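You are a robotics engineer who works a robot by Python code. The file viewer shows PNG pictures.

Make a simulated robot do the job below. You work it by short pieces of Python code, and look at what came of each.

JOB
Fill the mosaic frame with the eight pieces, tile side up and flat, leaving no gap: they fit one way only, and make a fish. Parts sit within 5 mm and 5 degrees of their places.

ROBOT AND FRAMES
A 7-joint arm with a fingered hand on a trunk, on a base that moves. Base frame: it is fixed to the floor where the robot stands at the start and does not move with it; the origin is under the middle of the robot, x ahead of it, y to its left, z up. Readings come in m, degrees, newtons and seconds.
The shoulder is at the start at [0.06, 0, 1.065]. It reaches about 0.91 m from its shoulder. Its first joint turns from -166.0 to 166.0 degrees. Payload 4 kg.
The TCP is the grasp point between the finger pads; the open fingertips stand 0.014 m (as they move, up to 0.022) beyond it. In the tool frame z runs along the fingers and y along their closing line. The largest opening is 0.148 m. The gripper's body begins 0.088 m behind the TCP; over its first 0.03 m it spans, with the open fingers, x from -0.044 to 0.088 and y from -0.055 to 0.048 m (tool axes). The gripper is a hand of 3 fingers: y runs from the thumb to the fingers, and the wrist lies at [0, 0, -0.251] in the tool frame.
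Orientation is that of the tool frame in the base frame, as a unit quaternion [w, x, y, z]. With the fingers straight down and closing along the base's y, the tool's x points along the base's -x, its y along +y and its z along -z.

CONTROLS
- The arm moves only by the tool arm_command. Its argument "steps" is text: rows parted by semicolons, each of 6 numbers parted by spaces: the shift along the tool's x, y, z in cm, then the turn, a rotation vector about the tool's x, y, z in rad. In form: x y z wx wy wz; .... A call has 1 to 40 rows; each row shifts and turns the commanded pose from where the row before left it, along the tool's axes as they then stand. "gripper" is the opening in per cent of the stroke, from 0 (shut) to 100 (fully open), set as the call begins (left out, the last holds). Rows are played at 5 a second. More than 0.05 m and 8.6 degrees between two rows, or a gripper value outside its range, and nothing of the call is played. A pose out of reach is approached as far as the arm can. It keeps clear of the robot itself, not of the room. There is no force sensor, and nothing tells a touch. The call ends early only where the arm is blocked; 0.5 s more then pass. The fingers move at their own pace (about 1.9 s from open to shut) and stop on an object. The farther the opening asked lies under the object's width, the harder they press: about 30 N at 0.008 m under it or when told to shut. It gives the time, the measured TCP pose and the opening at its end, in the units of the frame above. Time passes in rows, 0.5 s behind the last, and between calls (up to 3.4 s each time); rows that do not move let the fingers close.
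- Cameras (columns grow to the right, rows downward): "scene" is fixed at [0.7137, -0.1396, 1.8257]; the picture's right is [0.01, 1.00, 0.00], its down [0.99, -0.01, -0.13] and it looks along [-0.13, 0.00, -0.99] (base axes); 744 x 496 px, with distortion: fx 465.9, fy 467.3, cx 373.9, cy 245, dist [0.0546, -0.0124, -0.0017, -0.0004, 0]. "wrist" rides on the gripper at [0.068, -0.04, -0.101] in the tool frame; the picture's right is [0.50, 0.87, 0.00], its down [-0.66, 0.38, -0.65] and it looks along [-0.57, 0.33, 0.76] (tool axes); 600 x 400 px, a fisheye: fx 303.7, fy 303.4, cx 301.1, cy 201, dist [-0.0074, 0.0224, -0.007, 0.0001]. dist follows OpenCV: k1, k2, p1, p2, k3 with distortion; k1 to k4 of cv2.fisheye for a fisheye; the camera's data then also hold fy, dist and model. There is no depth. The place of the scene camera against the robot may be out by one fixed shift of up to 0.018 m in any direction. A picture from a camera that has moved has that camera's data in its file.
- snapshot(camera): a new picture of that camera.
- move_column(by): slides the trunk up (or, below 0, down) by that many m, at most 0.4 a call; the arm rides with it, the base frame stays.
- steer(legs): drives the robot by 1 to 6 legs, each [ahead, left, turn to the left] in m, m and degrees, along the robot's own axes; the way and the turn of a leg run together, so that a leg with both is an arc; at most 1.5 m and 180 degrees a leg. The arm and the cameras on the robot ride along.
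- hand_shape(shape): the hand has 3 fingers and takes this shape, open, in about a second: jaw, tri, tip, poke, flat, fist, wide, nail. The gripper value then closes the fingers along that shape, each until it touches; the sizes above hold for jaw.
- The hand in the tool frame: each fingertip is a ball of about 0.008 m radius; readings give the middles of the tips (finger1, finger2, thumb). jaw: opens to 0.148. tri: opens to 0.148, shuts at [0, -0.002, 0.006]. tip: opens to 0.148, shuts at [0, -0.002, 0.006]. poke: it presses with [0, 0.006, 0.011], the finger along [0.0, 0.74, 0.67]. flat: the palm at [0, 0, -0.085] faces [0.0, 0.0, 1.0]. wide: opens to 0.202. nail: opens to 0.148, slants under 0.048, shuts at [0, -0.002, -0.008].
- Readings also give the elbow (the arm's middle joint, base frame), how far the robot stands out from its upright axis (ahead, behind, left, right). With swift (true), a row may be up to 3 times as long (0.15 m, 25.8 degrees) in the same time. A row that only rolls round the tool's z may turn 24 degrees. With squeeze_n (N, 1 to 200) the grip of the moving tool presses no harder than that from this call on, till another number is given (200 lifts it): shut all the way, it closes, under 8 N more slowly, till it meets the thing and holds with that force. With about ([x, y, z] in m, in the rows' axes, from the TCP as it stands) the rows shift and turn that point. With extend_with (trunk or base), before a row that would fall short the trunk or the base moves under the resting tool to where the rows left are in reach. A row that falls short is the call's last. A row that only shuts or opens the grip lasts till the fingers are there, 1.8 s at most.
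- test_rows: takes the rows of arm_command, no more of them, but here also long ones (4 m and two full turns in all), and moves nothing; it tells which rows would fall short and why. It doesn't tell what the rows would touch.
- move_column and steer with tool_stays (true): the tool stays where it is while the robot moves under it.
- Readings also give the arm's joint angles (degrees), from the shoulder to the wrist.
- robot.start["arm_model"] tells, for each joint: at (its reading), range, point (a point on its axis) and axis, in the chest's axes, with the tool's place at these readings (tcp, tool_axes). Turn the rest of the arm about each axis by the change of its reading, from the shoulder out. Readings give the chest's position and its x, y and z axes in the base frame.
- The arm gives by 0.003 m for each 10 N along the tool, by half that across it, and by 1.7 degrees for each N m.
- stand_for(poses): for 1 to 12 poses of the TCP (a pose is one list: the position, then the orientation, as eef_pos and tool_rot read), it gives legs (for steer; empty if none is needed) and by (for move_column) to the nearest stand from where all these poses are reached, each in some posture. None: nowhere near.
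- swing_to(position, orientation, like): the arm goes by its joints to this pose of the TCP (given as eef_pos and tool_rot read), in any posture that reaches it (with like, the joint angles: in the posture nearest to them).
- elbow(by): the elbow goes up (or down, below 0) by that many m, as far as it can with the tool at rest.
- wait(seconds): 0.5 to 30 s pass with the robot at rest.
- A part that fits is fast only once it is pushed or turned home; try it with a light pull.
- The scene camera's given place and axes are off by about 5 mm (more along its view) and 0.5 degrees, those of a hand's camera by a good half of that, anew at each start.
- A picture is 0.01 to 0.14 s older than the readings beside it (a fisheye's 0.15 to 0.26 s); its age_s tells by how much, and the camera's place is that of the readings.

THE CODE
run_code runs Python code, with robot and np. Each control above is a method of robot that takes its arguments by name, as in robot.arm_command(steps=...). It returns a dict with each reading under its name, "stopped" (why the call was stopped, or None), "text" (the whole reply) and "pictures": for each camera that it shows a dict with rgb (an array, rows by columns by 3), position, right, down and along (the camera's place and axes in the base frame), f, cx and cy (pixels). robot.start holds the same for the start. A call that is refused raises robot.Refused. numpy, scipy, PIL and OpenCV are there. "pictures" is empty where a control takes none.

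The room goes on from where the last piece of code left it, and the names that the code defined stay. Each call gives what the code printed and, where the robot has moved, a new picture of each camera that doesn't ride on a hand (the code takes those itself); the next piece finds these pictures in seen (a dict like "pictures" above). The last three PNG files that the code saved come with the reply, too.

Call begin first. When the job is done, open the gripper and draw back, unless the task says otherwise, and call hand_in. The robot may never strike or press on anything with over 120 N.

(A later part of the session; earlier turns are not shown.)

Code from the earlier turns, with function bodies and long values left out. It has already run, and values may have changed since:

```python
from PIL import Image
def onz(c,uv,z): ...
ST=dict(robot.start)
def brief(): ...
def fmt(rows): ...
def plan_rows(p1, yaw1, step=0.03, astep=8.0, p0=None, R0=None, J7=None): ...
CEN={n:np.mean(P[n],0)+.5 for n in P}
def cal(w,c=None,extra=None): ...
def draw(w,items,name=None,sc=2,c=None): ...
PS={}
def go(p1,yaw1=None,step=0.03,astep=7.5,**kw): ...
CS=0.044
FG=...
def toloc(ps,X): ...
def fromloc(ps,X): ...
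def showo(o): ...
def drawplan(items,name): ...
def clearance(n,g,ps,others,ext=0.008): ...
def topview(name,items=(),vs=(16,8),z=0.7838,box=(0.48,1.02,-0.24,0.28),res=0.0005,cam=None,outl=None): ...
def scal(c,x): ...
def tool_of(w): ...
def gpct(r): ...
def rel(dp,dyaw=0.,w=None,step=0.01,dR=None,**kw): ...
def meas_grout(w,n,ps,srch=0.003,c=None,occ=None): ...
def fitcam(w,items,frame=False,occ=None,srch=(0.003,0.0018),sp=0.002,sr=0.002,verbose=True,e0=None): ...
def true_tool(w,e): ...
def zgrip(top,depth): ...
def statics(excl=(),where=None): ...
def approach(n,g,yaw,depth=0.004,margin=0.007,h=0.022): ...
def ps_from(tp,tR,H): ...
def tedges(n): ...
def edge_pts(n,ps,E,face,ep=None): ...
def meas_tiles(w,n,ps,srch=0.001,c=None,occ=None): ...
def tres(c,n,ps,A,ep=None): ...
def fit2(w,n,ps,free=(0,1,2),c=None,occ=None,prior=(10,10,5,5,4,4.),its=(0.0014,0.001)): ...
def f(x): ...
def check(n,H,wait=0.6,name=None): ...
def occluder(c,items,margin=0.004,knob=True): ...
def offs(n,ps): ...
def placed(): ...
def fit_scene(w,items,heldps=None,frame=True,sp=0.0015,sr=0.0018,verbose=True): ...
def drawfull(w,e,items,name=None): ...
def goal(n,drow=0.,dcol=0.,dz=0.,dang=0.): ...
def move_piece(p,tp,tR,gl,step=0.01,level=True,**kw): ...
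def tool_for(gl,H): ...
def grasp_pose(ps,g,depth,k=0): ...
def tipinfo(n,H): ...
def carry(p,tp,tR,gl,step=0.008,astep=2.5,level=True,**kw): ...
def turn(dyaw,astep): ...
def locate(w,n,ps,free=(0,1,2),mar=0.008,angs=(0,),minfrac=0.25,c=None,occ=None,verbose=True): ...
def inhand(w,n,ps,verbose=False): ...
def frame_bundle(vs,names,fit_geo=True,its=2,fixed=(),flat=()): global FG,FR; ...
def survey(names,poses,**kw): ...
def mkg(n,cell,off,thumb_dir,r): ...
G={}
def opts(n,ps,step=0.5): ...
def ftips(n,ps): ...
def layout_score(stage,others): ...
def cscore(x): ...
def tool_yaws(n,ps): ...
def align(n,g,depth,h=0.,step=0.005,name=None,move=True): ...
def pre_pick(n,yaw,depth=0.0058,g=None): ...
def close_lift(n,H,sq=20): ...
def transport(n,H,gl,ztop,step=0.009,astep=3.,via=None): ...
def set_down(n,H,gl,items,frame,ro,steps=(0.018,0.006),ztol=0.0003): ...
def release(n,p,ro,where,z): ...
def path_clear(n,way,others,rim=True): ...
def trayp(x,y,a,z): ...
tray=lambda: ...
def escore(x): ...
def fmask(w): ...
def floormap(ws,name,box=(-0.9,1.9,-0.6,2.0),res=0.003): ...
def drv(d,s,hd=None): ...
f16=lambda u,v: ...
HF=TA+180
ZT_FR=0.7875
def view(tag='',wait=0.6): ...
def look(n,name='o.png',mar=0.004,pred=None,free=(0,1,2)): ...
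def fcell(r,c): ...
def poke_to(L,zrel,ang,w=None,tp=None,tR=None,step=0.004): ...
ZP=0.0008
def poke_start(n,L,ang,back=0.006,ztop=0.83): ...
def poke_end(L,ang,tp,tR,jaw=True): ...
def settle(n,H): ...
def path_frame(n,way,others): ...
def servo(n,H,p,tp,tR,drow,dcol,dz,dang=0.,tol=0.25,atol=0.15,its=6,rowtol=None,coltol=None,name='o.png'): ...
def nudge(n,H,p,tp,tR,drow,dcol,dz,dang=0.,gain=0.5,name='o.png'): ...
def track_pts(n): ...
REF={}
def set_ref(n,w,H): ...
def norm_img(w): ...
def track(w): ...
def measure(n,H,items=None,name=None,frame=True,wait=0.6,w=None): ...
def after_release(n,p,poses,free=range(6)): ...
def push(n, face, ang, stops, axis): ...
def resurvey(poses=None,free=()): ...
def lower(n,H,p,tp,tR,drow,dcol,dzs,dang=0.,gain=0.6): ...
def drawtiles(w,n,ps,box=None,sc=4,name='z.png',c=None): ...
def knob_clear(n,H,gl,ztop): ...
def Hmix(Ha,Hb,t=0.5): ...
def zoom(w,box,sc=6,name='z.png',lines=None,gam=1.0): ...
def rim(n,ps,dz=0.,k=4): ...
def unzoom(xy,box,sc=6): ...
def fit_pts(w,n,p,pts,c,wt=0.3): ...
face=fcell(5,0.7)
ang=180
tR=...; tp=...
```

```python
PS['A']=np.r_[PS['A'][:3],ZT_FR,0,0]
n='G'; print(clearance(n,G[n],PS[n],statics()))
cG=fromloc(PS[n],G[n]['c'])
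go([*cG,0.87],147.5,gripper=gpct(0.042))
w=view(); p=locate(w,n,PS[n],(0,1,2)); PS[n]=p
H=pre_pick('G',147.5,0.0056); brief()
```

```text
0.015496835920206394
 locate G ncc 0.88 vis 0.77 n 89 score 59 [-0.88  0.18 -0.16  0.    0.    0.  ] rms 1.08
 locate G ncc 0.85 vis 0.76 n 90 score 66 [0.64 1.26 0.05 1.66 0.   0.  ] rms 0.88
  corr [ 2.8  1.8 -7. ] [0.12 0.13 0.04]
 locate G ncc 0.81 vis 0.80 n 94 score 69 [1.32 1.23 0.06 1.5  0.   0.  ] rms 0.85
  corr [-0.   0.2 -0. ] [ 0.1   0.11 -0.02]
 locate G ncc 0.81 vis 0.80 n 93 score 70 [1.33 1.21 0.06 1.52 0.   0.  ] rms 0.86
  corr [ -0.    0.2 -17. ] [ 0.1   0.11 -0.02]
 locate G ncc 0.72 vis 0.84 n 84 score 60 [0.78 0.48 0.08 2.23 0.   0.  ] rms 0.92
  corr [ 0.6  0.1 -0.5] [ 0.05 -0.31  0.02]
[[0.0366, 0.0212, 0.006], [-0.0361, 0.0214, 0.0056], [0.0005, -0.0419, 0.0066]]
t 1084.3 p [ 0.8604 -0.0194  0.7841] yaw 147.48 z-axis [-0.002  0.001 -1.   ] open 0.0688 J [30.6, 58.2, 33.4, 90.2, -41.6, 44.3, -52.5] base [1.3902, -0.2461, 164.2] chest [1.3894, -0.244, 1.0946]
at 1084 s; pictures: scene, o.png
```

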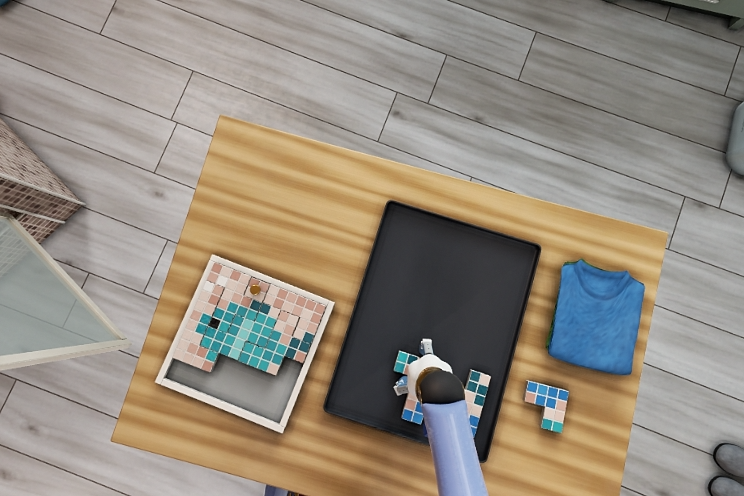

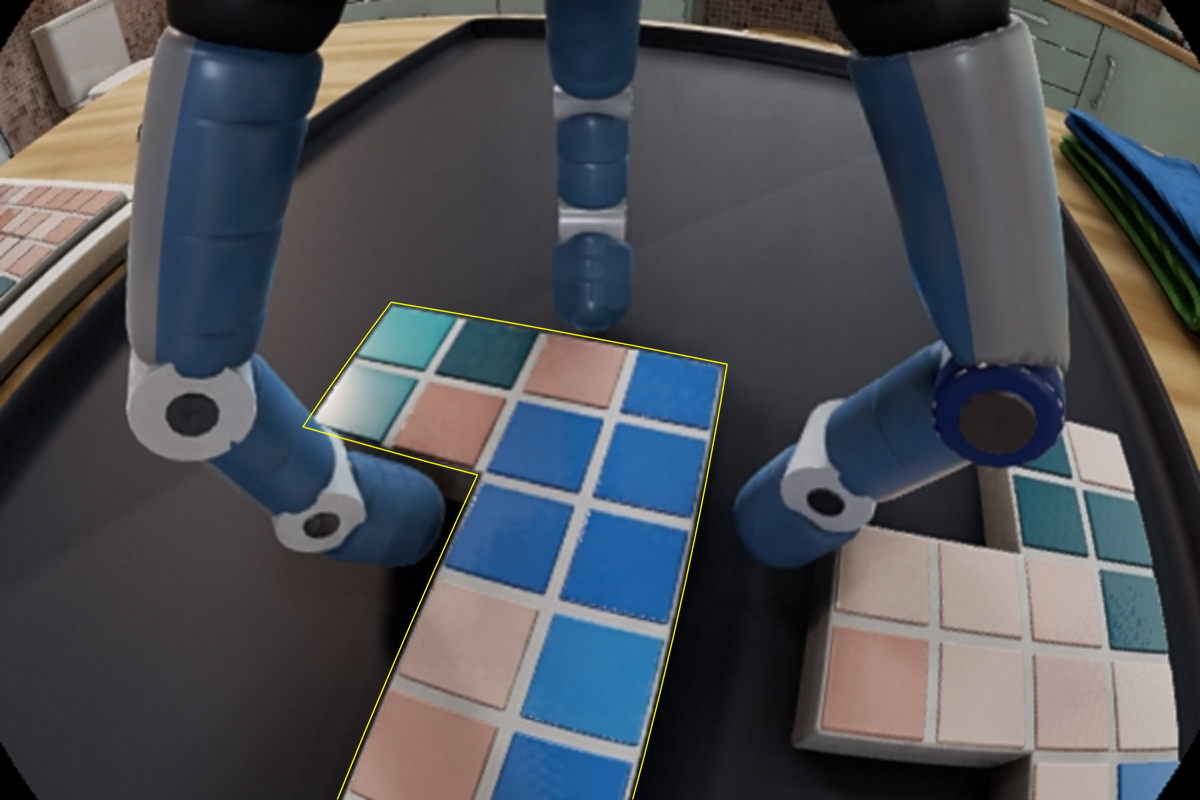

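```python
H,w,p=close_lift('G',H)
```

```text
t 1087.9 in hand [30.8 -0.9 -1.8] slip [ 0.37  0.15 -1.29] [ 0.27 -0.38 -0.14] tilt [ 0.05 -0.53] z 0.7853 open 0.0505
  tips: cells [[1.11, 0.89], [-0.1, 1.23], [0.75, 2.09]] under top [6.3 6.4 6.8] from face [5.4 5.1 4.5] r [32.9 30.3 30.8]
 t 1089.6 in hand [30.9 -0.9 -1.6] slip [0.03 0.03 0.27] [ 0.08  0.43 -0.02] tilt [ 0.36 -0.06] z 0.7886 open 0.0505
 t 1093.6 in hand [30.7 -0.6 -1.6] slip [-0.12  0.25  0.01] [ 0.01  0.   -0.36] tilt [ 0.37 -0.05] z 0.7885 open 0.0504
 t 1097.6 in hand [30.8 -0.7 -1.6] slip [ 0.   -0.05 -0.05] [-0.05 -0.02  0.03] tilt [ 0.31 -0.06] z 0.7886 open 0.0505
  tips: cells [[1.1, 0.88], [-0.11, 1.22], [0.74, 2.09]] under top [6.6 5.6 6.8] from face [5.2 5.7 4.5] r [32.9 31.1 30.8]
at 1098 s; pictures: scene, o.png
```

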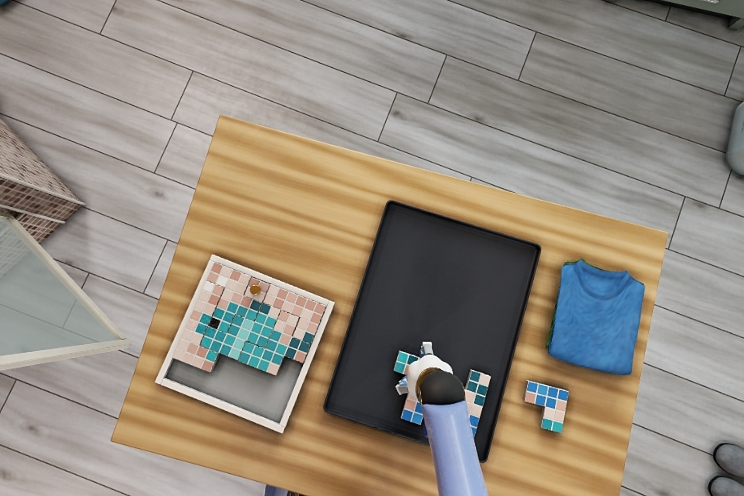

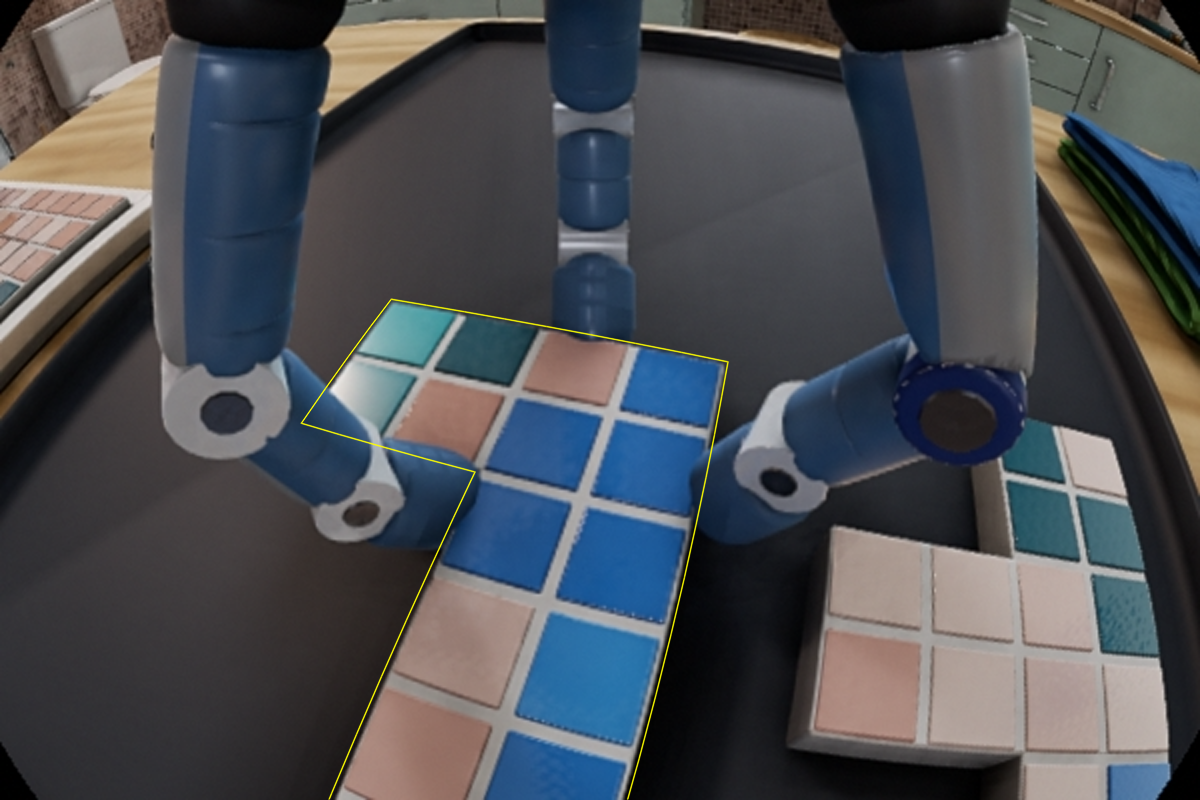

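```python
H,w,p=settle('G',H); H,w,p=check('G',H,wait=2); set_ref('G',w,H)
glG=goal('G',-0.0007,0.034)
t_,m_=knob_clear('G',H,glG,0.815); print(t_,m_); assert m_>0.04
transport('G',H,glG,0.815)
H,w,p,tp,tR=measure('G',H,name='o.png')
```

```text
t 1100.0 in hand [30.9 -0.7 -1.6] slip [ 0.11 -0.07  0.  ] [ 0.01 -0.    0.32] tilt [ 0.31 -0.07] z 0.7886 open 0.0504
 t 1102.0 in hand [30.9 -0.7 -1.6] slip [ 0. -0. -0.] [ 0.01  0.   -0.  ] tilt [ 0.32 -0.06] z 0.7886 open 0.0504
-94.07636170104466 0.14225593435939382
 rows 47 turn -94.1
t 1113.9 p [ 0.8987 -0.4344  0.8141] yaw 53.75 z-axis [-0.004  0.003 -1.   ] open 0.0508 J [-32.6, 45.0, 11.7, 100.3, -14.3, 36.0, 72.9] base [1.3902, -0.2461, 164.2] chest [1.3895, -0.2444, 1.0934]
 scene {'A': 41, 'B': 32, 'C': 68, 'D': 49, 'F': 6, '#': 5} frame 9 e [-1.5 -0.8  0.5 -3.4  1.7  1.1] rms 0.81 sd [0.13 0.17 0.09]
 t 1114.5 G off [ 1.62 32.59  0.23 27.92 -0.16  0.2 ] slip [ 0.19  0.09 -0.06] [-0.21 -0.11 -0.06] ncc 0.96
at 1115 s; pictures: scene, o.png
```

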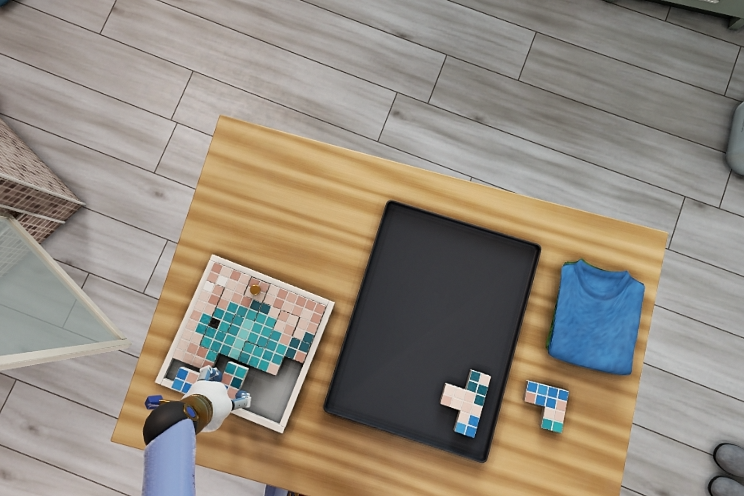

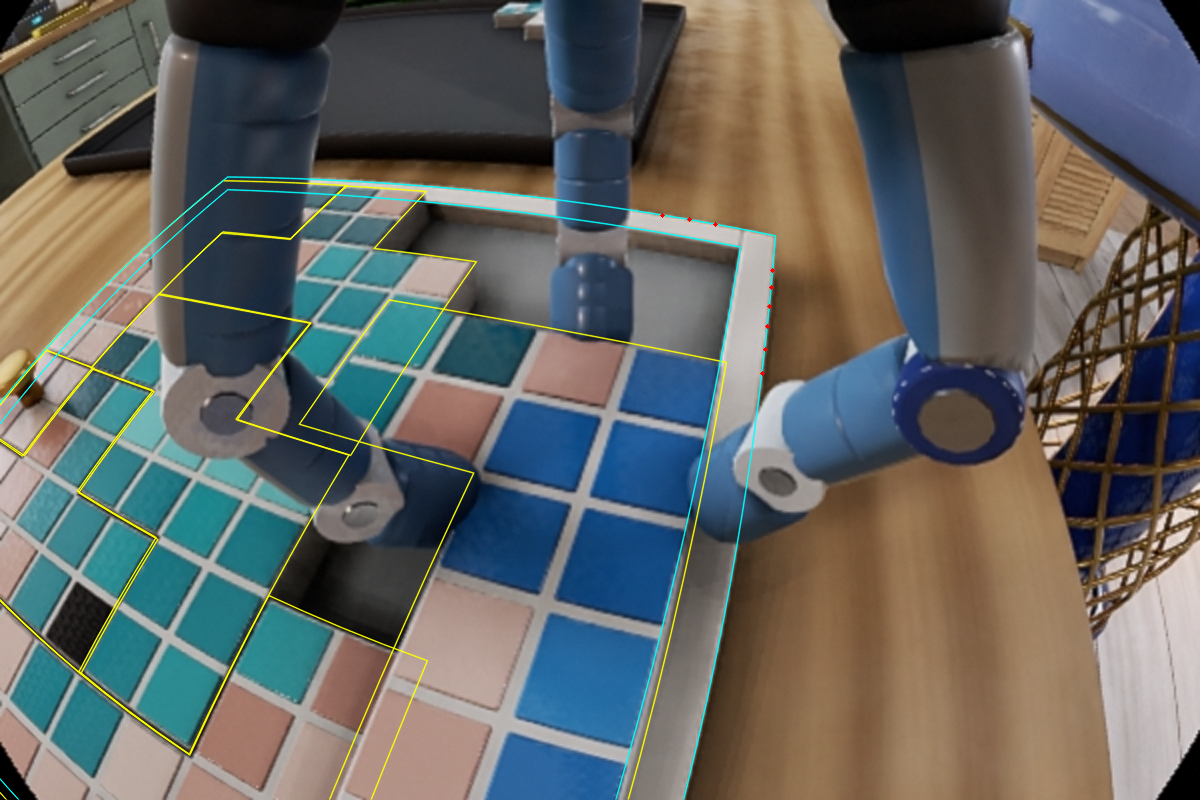

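```python
H,p,tp,tR=servo('G',H,p,tp,tR,-0.0006,0.034,0.018,0.0,rowtol=0.45,coltol=2,atol=0.3,its=4)
H,p,tp,tR=lower('G',H,p,tp,tR,-0.0006,0.034,(0.012,0.0072))
print('tips over wall mm',(tp[2]-0.0127-FG['zw'])*1000)
```

```text
scene {'A': 33, 'B': 37, 'C': 66, 'D': 40, 'F': 9, '#': 5} frame 10 e [-1.  -0.9  0.5 -3.6  2.8  1.2] rms 0.81 sd [0.12 0.15 0.08]
 t 1116.9 G off [-0.67 33.79 -0.06 17.65 -0.47  0.17] slip [ 0.17 -0.25 -0.09] [ 0.11 -0.39  0.21] ncc 0.95
 scene {'A': 28, 'B': 39, 'C': 64, 'D': 33, 'F': 10, '#': 7} frame 8 e [ 0.3 -1.3  1.  -4.3  0.8  0.5] rms 0.80 sd [0.12 0.13 0.08]
 t 1118.3 G off [-0.82 33.34 -0.04 12.   -0.49  0.15] slip [ 0.01 -0.   -0.01] [ 0.01 -0.01 -0.  ] ncc 0.95
 scene {'A': 30, 'B': 39, 'C': 64, 'D': 28, 'F': 9, '#': 5} frame 9 e [-0.8 -0.6  1.4 -4.5  0.1  0.6] rms 0.80 sd [0.11 0.11 0.07]
 t 1120.0 G off [-0.92 33.95 -0.68  7.28 -0.65  0.52] slip [-0.18  0.25 -0.31] [-0.25 -0.29 -0.61] ncc 0.95
tips over wall mm -1.3800225075054628
at 1120 s; pictures: scene, o.png
```

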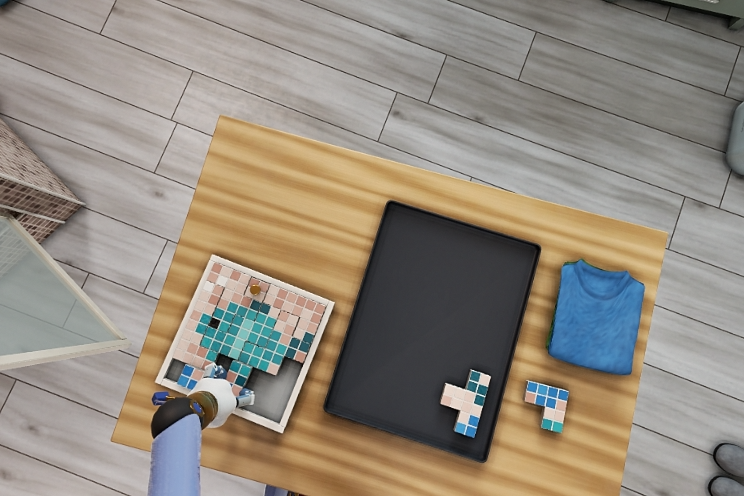

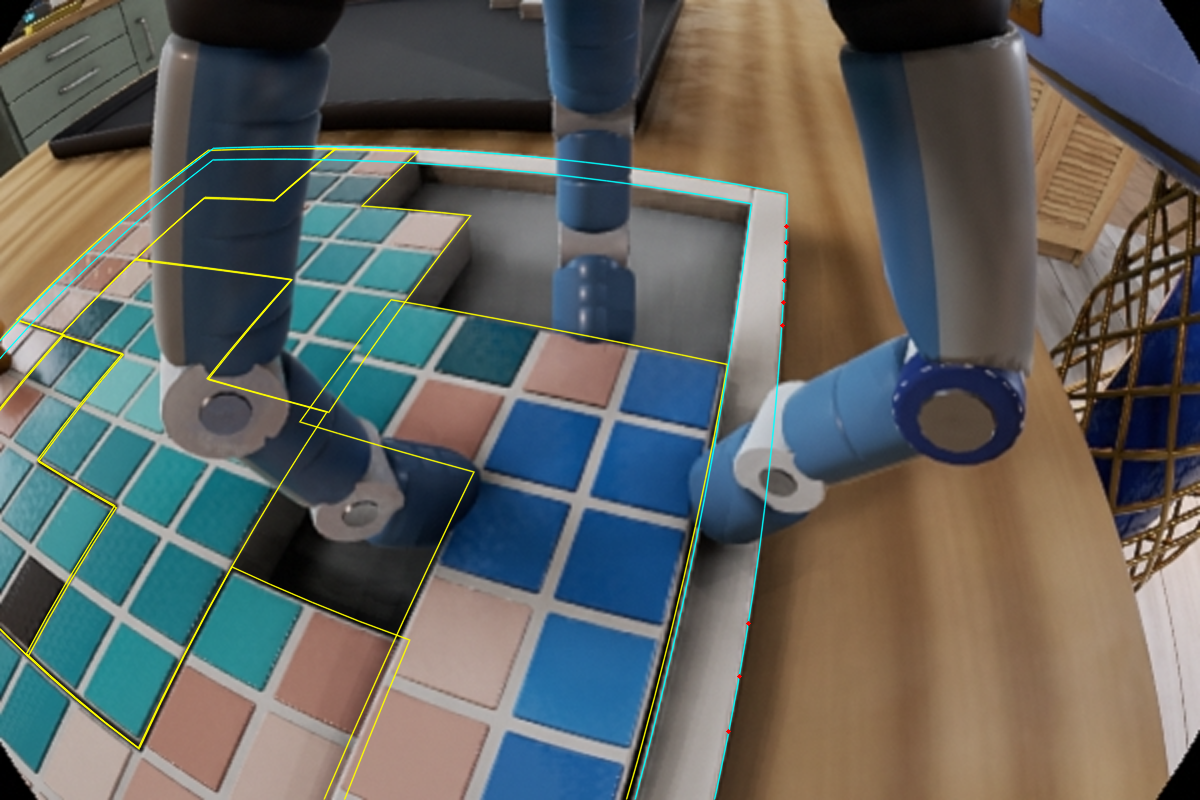

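```python
release('G',p,0.040,'frame',ZT_FR); REF.clear()
vs=after_release('G',p,[([0.075,-0.01],0.85,150)])
```

```text
t 1127.5 G [-1.14 33.96 -0.73 -0.2  -0.05  0.34] n 117 tool row,col,z [ 76.3 -13.1] 62.7
at 1127 s; pictures: scene, o.png
```

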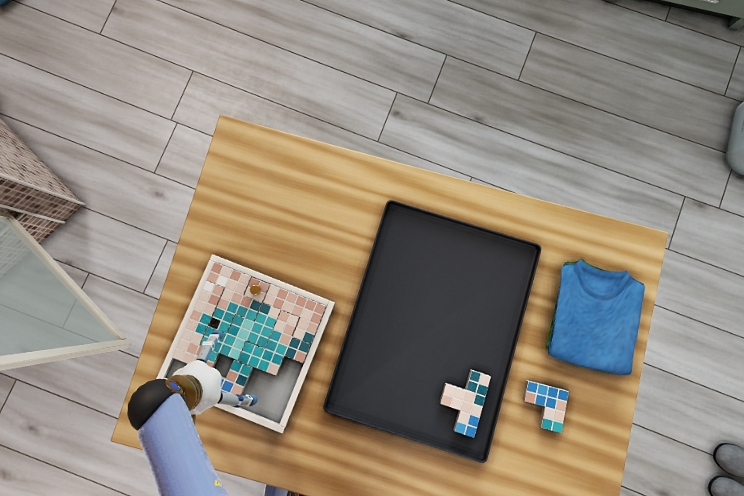

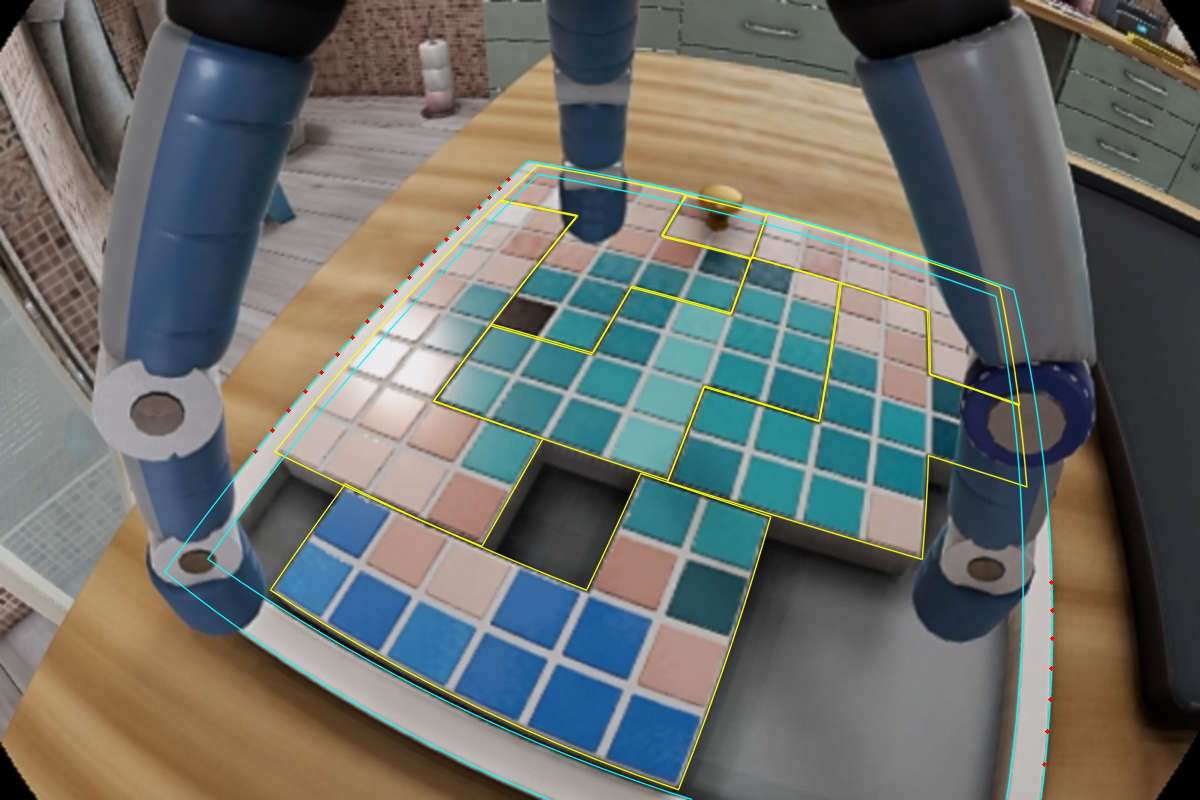

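```python
PS['G']=np.r_[PS['G'][:3],ZT_FR,0,0]
tp,tR=push('G',fcell(5.25,3),270,[0.020,0.008,0.0015,-0.0013],1)
```

```text
locate G ncc 0.81 vis 0.30 n 19 score 16 [0.06 0.1  0.26 0.   0.   0.  ] rms 0.62
 t 1131.8 G [-1.11 34.07 -0.47  0.    0.    0.  ] n 19 tool row,col,z [100.1  47.1] 19.8
 locate G ncc 0.64 vis 0.27 n 13 score 11 [0.39 0.35 0.23 0.   0.   0.  ] rms 0.55
 t 1133.6 G [-0.88 34.54 -0.25  0.    0.    0.  ] n 13 tool row,col,z [98.4 47.1] 1.2
 locate G ncc 0.74 vis 0.32 n 18 score 12 [ 0.23  0.46 -0.27  0.    0.    0.  ] rms 0.89
 t 1135.7 G [-0.84 20.51 -0.44  0.    0.    0.  ] n 18 tool row,col,z [99.3 27.3] -0.8
 locate G ncc 0.78 vis 0.31 n 17 score 12 [-0.49  0.52 -0.15  0.    0.    0.  ] rms 0.97
 t 1137.6 G [-1.49  8.3  -0.46  0.    0.    0.  ] n 17 tool row,col,z [98.7 15.1] 1.8
 locate G ncc 0.76 vis 0.32 n 16 score 12 [ 1.36  0.88 -0.57  0.    0.    0.  ] rms 0.66
 t 1138.9 G [-0.55  2.13 -0.89  0.    0.    0.  ] n 16 tool row,col,z [99.6  8.9] 0.3
 locate G ncc 0.78 vis 0.31 n 18 score 12 [-0.26  0.74  0.38  0.    0.    0.  ] rms 0.94
 t 1140.2 G [-1.06 -0.21 -0.24  0.    0.    0.  ] n 18 tool row,col,z [98.7  5.4] 0.9
at 1140 s; pictures: scene, o.png
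```

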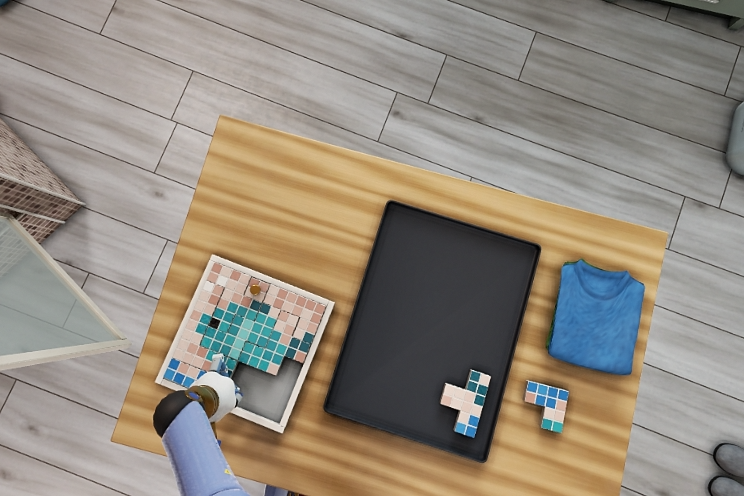

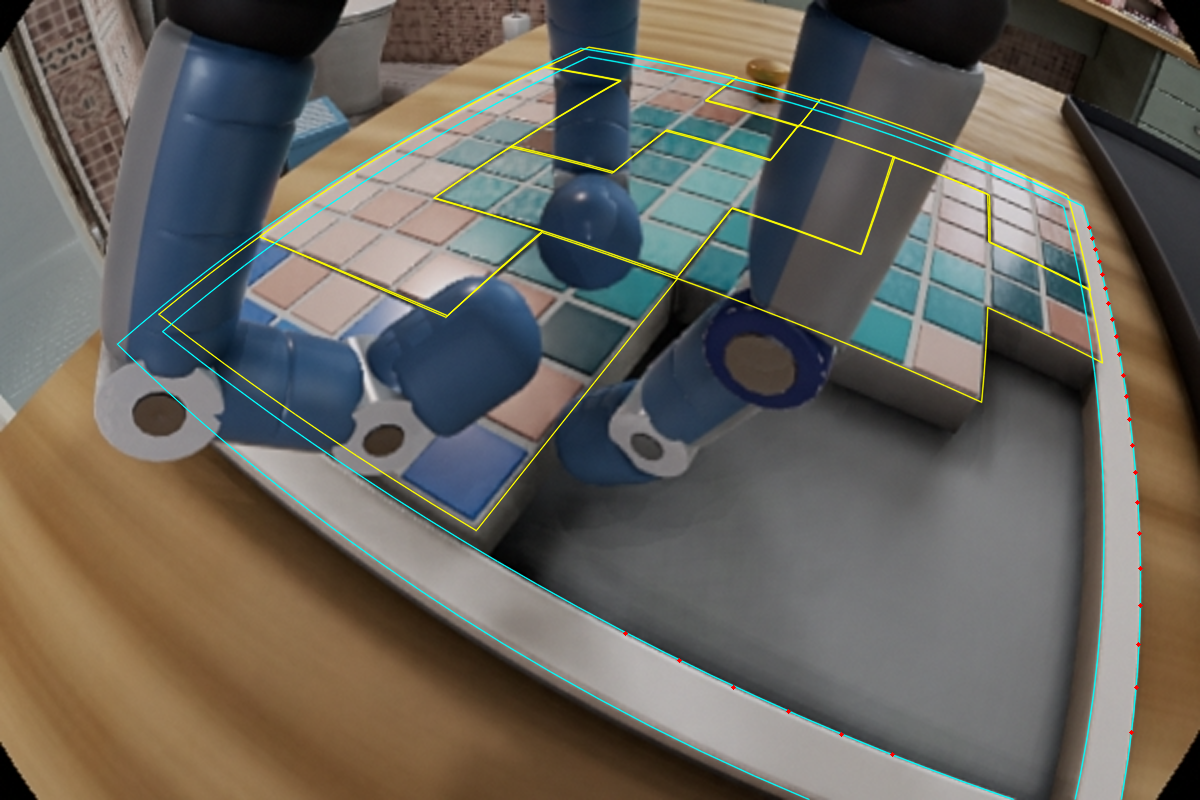

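```python
poke_end(None,270,tp,tR,jaw=True)
vs=resurvey([([0.06,0.0],0.86,175),([0.06,-0.02],0.86,128),([0.05,-0.01],0.86,80)],free=('G',))
```

```text
FR [  0.7952  -0.401  -21.7605] {'hi': 0.1324, 'ho': 0.1458, 'zw': 0.7815} rms 0.77 [37, 35, 33]
  A n 185 off [-1.91 -0.44  0.16  0.1   0.01 -0.01]
  B n 331 off [-1.59 -0.46  0.29  0.08 -0.02 -0.01]
  C n 415 off [-1.9  -0.22  0.    0.02 -0.01  0.  ]
  D n 203 off [-1.05 -0.45  0.06  0.02  0.    0.  ]
  F n 68 off [-1.35  0.06 -0.24  0.03  0.   -0.  ]
  G n 294 off [-1.61 -0.61 -0.78  0.29  0.23 -0.22]
  # n 15 off [0.35 0.08 0.15 0.05 0.   0.  ]
at 1150 s; pictures: scene, o.png
```

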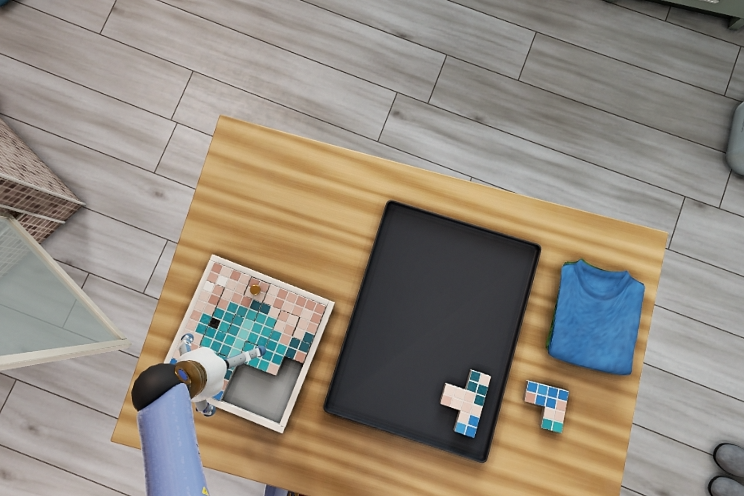

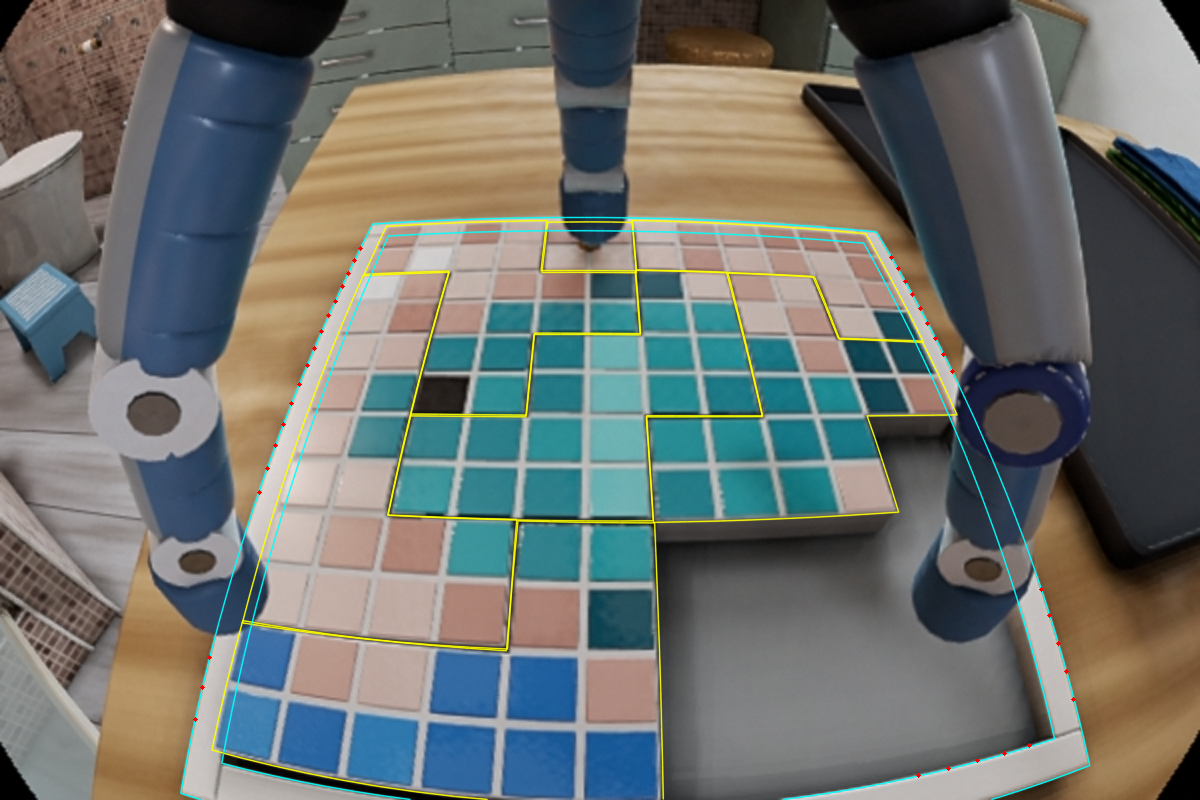

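```python
PS['G']=np.r_[PS['G'][:3],ZT_FR,0,0]
rel([0,0,0.03],step=0.015)
drv(1.007,0.21,HF)
n='E'; cE=fromloc(PS[n],G[n]['c'])
print(robot.test_rows(steps=fmt(plan_rows([*cE,0.88],30.9,step=0.04,astep=8)))['text'][:300])
go([*cE,0.88],30.9,gripper=gpct(0.042)); brief()
w=view(); p=locate(w,n,np.r_[PS[n][:3],0.7792,0,0],(0,1,2)); PS[n]=p; draw(w,[(n,p,(255,255,0))],'o.png');
```

```text
base [1.4107, -0.1692, 164.0] table coords [1.006 0.215]
every row is in reach
fingertips at the last pose, as now bent (base frame): [[0.839, 0.255, 0.873], [0.961, 0.328, 0.873], [0.963, 0.186, 0.873]]
t 1156.4 p [0.9201 0.2572 0.8784] yaw 31.1 z-axis [-0.003 -0.003 -1.   ] open 0.0673 J [30.7, 54.8, 5.6, 65.0, -5.0, 60.3, 18.0] base [1.4107, -0.1696, 164.0] chest [1.4089, -0.1704, 1.0928]
 locate E ncc 0.92 vis 0.98 n 83 score 60 [-0.66  0.83 -0.22  0.    0.    0.  ] rms 0.88
at 1157 s; pictures: scene, o.png
```

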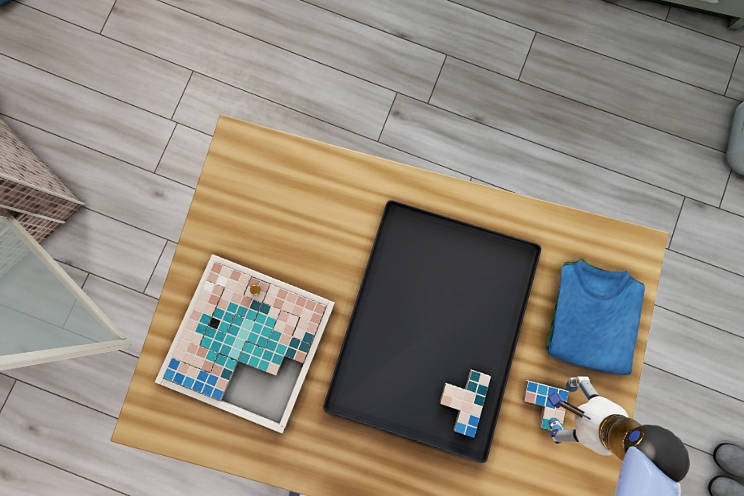

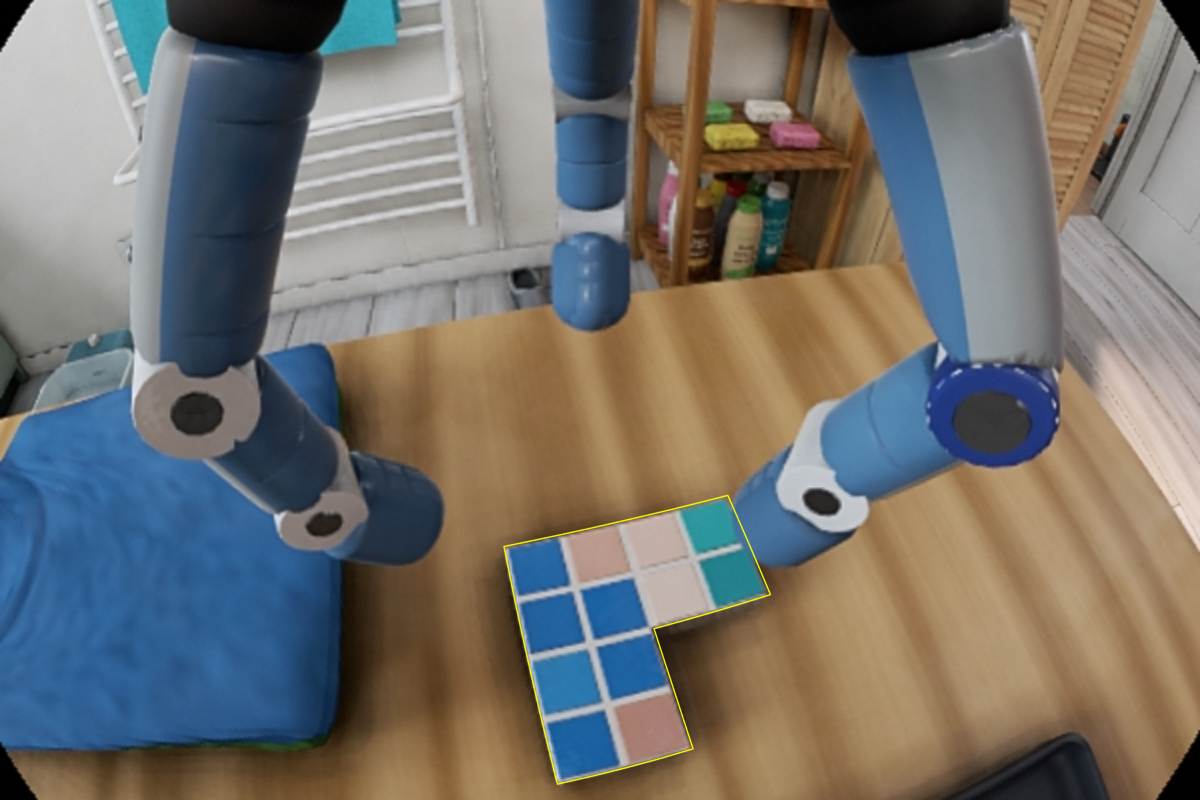

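```python
unr=lambda x,y: np.array([(1199-x+.5)/2-.5,(799-y+.5)/2-.5])
c=cal(w)
for z in (0.7645,0.78,0.79,0.80):
    print(z,[(toloc(PS['E'],onz(c,unr(*q),z).ravel()[:2])*1000).round(0) for q in [(338,700),(341,560),(338,400),(330,745)]])
sc_=seen['scene']
for z in (0.7645,0.78,0.79,0.80):
    print(z,[(toloc(PS['E'],onz(sc_,np.array(q,float),z).ravel()[:2])*1000).round(0) for q in [(552,360),(590,369),(630,375)]])
print([(toloc(PS['E'],onz(sc_,np.array(q,float),0.7792).ravel()[:2])*1000).round(0) for q in [(527.5,380.5),(569,389)]], (0-CEN['E'][0])*CS)
print(G['E']['c']+G['E']['D']*0.040)
Image.fromarray(sc_['rgb'][320:450,500:660]).resize((1280,1040),Image.LANCZOS).save('s.png')
```

```text
0.7645 [array([-110.,   -7.]), array([-105.,   51.]), array([-107.,  140.]), array([-114.,  -24.])]
0.78 [array([-104.,  -12.]), array([-99.,  43.]), array([-101.,  125.]), array([-108.,  -27.])]
0.79 [array([-100.,  -14.]), array([-96.,  37.]), array([-97., 115.]), array([-104.,  -29.])]
0.8 [array([-96., -17.]), array([-92.,  32.]), array([-94., 106.]), array([-100.,  -31.])]
0.7645 [array([-92., -16.]), array([-94.,  67.]), array([-103.,  152.])]
0.78 [array([-92., -22.]), array([-94.,  60.]), array([-103.,  144.])]
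0.79 [array([-93., -26.]), array([-94.,  56.]), array([-103.,  139.])]
0.8 [array([-93., -29.]), array([-94.,  51.]), array([-103.,  133.])]
[array([-37., -64.]), array([-42.,  25.])] -0.03666666666666666
[[-0.04950298  0.00051462]
 [-0.00051462  0.04950298]
 [ 0.0174176  -0.0174176 ]]
at 1157 s; pictures: s.png
```

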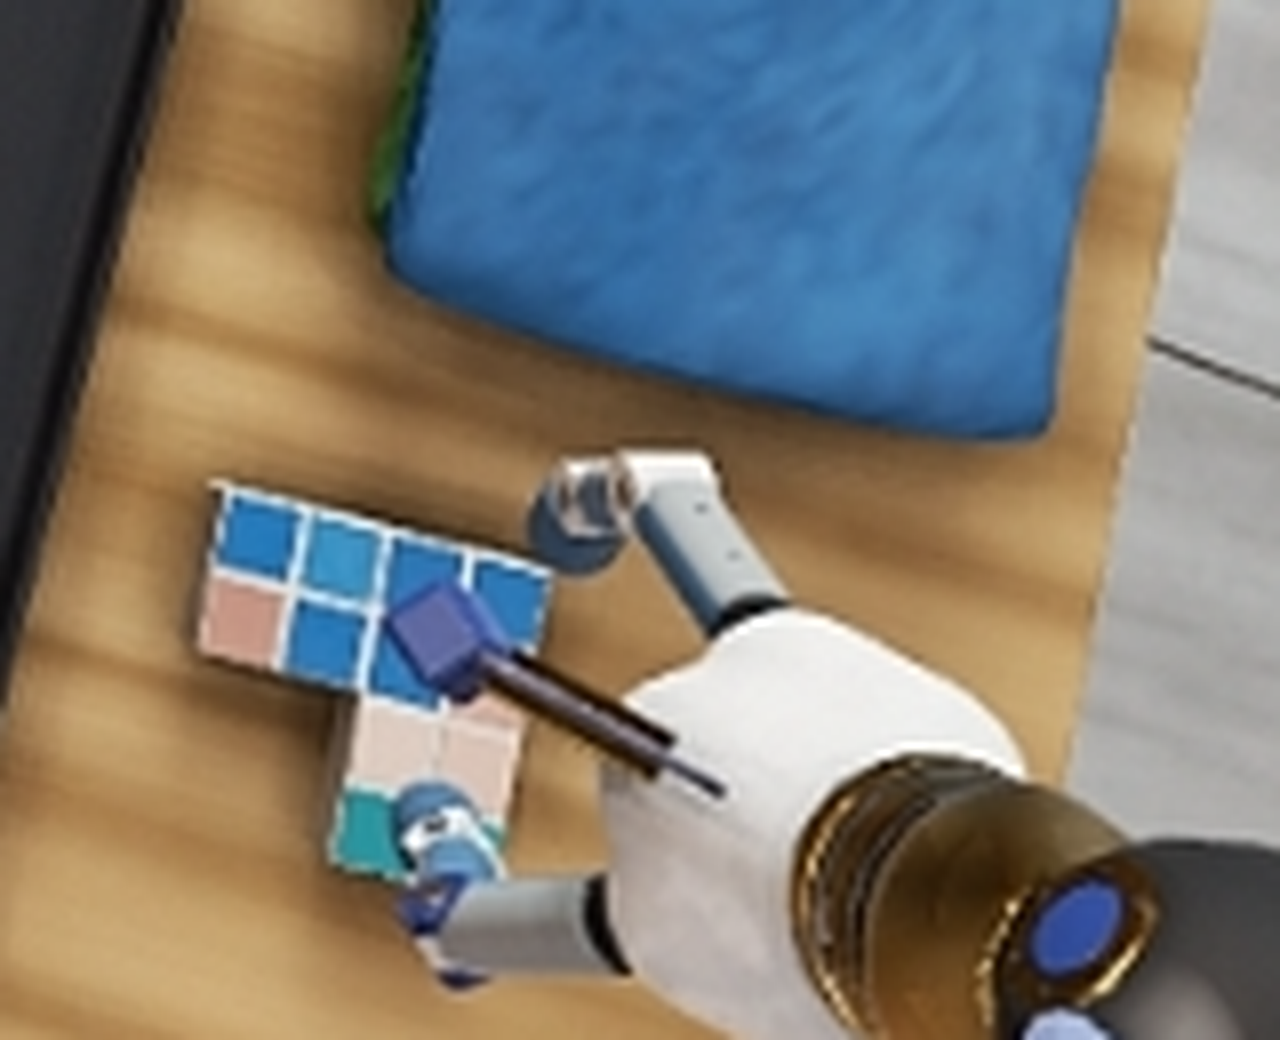

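```python
H=pre_pick('E',30.9,0.0056); brief()
```

```text
locate E ncc 0.85 vis 0.93 n 84 score 61 [-0.2  -0.29 -0.01 -0.57  0.    0.  ] rms 0.86
  corr [ 0.8 -0.1 -6.7] [-0.21  0.04 -0.24]
 locate E ncc 0.84 vis 0.95 n 83 score 57 [-0.01 -0.18  0.11  0.25  0.    0.  ] rms 0.99
  corr [-0.5 -0.3  0.2] [-0.05  0.06 -0.14]
 locate E ncc 0.84 vis 0.95 n 84 score 58 [ 0.04 -0.21  0.08  0.27  0.    0.  ] rms 0.98
  corr [ -0.4  -0.3 -16.8] [-0.05  0.06 -0.18]
 locate E ncc 0.81 vis 0.99 n 81 score 58 [-0.21 -0.51 -0.   -0.06  0.    0.  ] rms 1.02
  corr [0.1 0.1 0.1] [-0.28 -0.02 -0.24]
[[0.0361, 0.021, 0.0061], [-0.0355, 0.0209, 0.0057], [0.0, -0.0421, 0.0059]]
t 1163.7 p [0.9205 0.2587 0.7789] yaw 30.85 z-axis [-0.001  0.004 -1.   ] open 0.0673 J [31.1, 65.3, 6.4, 63.3, -7.6, 51.7, 19.5] base [1.4106, -0.1696, 164.0] chest [1.4089, -0.1705, 1.0925]
at 1164 s; pictures: scene, o.png
```

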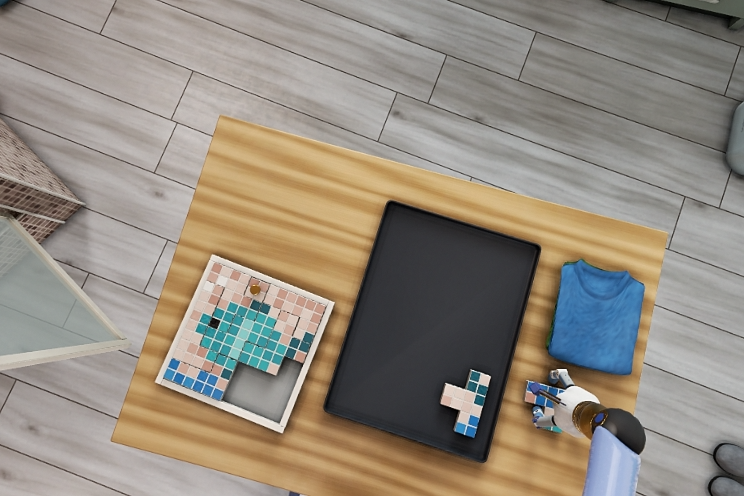

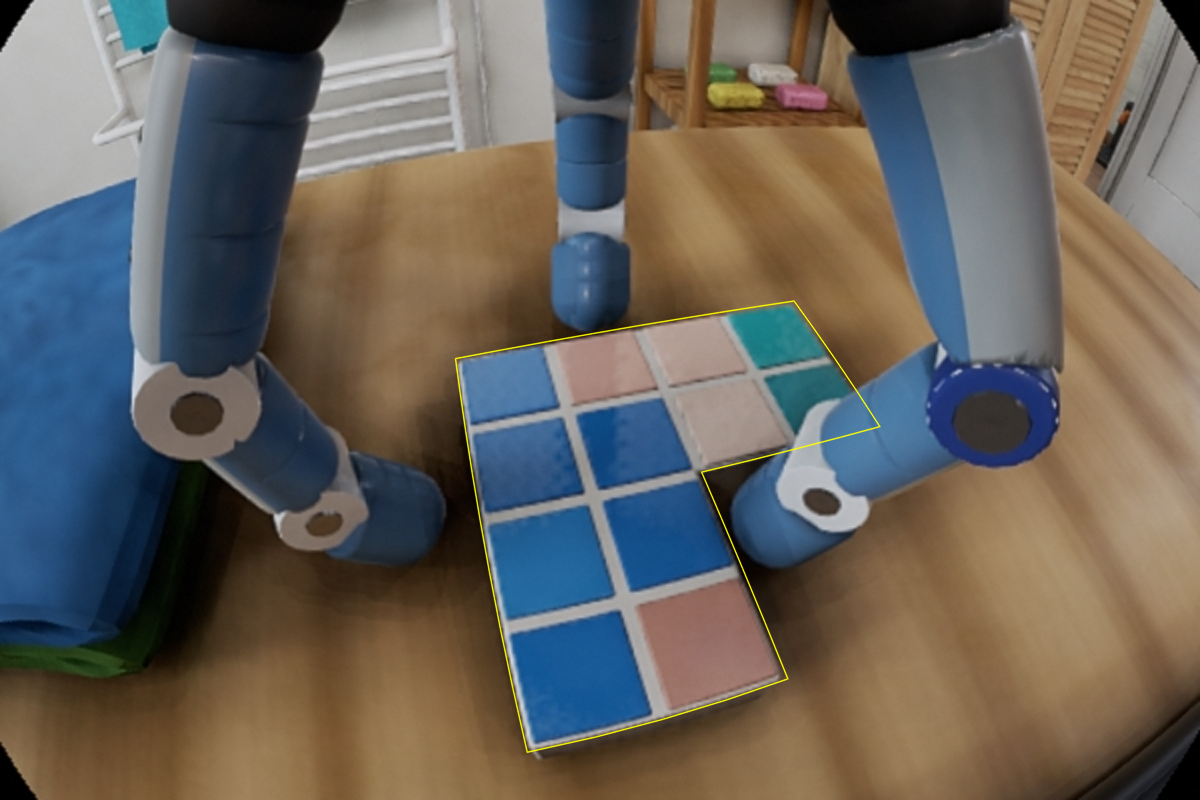

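```python
H,w,p=close_lift('E',H)
```

```text
t 1167.2 in hand [ -0.3 -14.7  -2. ] slip [-0.28  0.63 -0.87] [0.39 0.56 0.22] tilt [0.52 0.45] z 0.7796 open 0.0496
  tips: cells [[-0.09, 1.24], [0.77, 2.08], [1.1, 0.88]] under top [7.4 7.1 6.6] from face [4.6 4.1 5.2] r [30.9 30.8 31.8]
 t 1169.0 in hand [ -0.3 -14.9  -1.8] slip [-0.01 -0.22  0.15] [0.18 0.07 0.38] tilt [0.55 0.4 ] z 0.7833 open 0.0501
 t 1173.0 in hand [ -0.4 -15.2  -1.7] slip [-0.07 -0.29  0.13] [ 0.14  0.13 -0.24] tilt [0.72 0.49] z 0.7831 open 0.0501
 t 1177.0 in hand [ -0.4 -15.8  -1.6] slip [ 0.03 -0.57  0.09] [0.12 0.13 0.08] tilt [0.87 0.6 ] z 0.7831 open 0.0501
 t 1181.0 in hand [ -0.5 -16.   -1.6] slip [-0.13 -0.24  0.02] [ 0.07  0.01 -0.49] tilt [0.94 0.59] z 0.7830 open 0.0501
 t 1185.0 in hand [ -0.4 -16.   -1.6] slip [0.05 0.04 0.05] [ 0.07 -0.23  0.29] tilt [0.95 0.36] z 0.7830 open 0.05
  tips: cells [[-0.12, 1.19], [0.81, 2.1], [1.1, 0.89]] under top [6.2 7.7 7.3] from face [6.1 5.3 5.1] r [32.  32.2 32.9]
at 1185 s; pictures: scene, o.png
```

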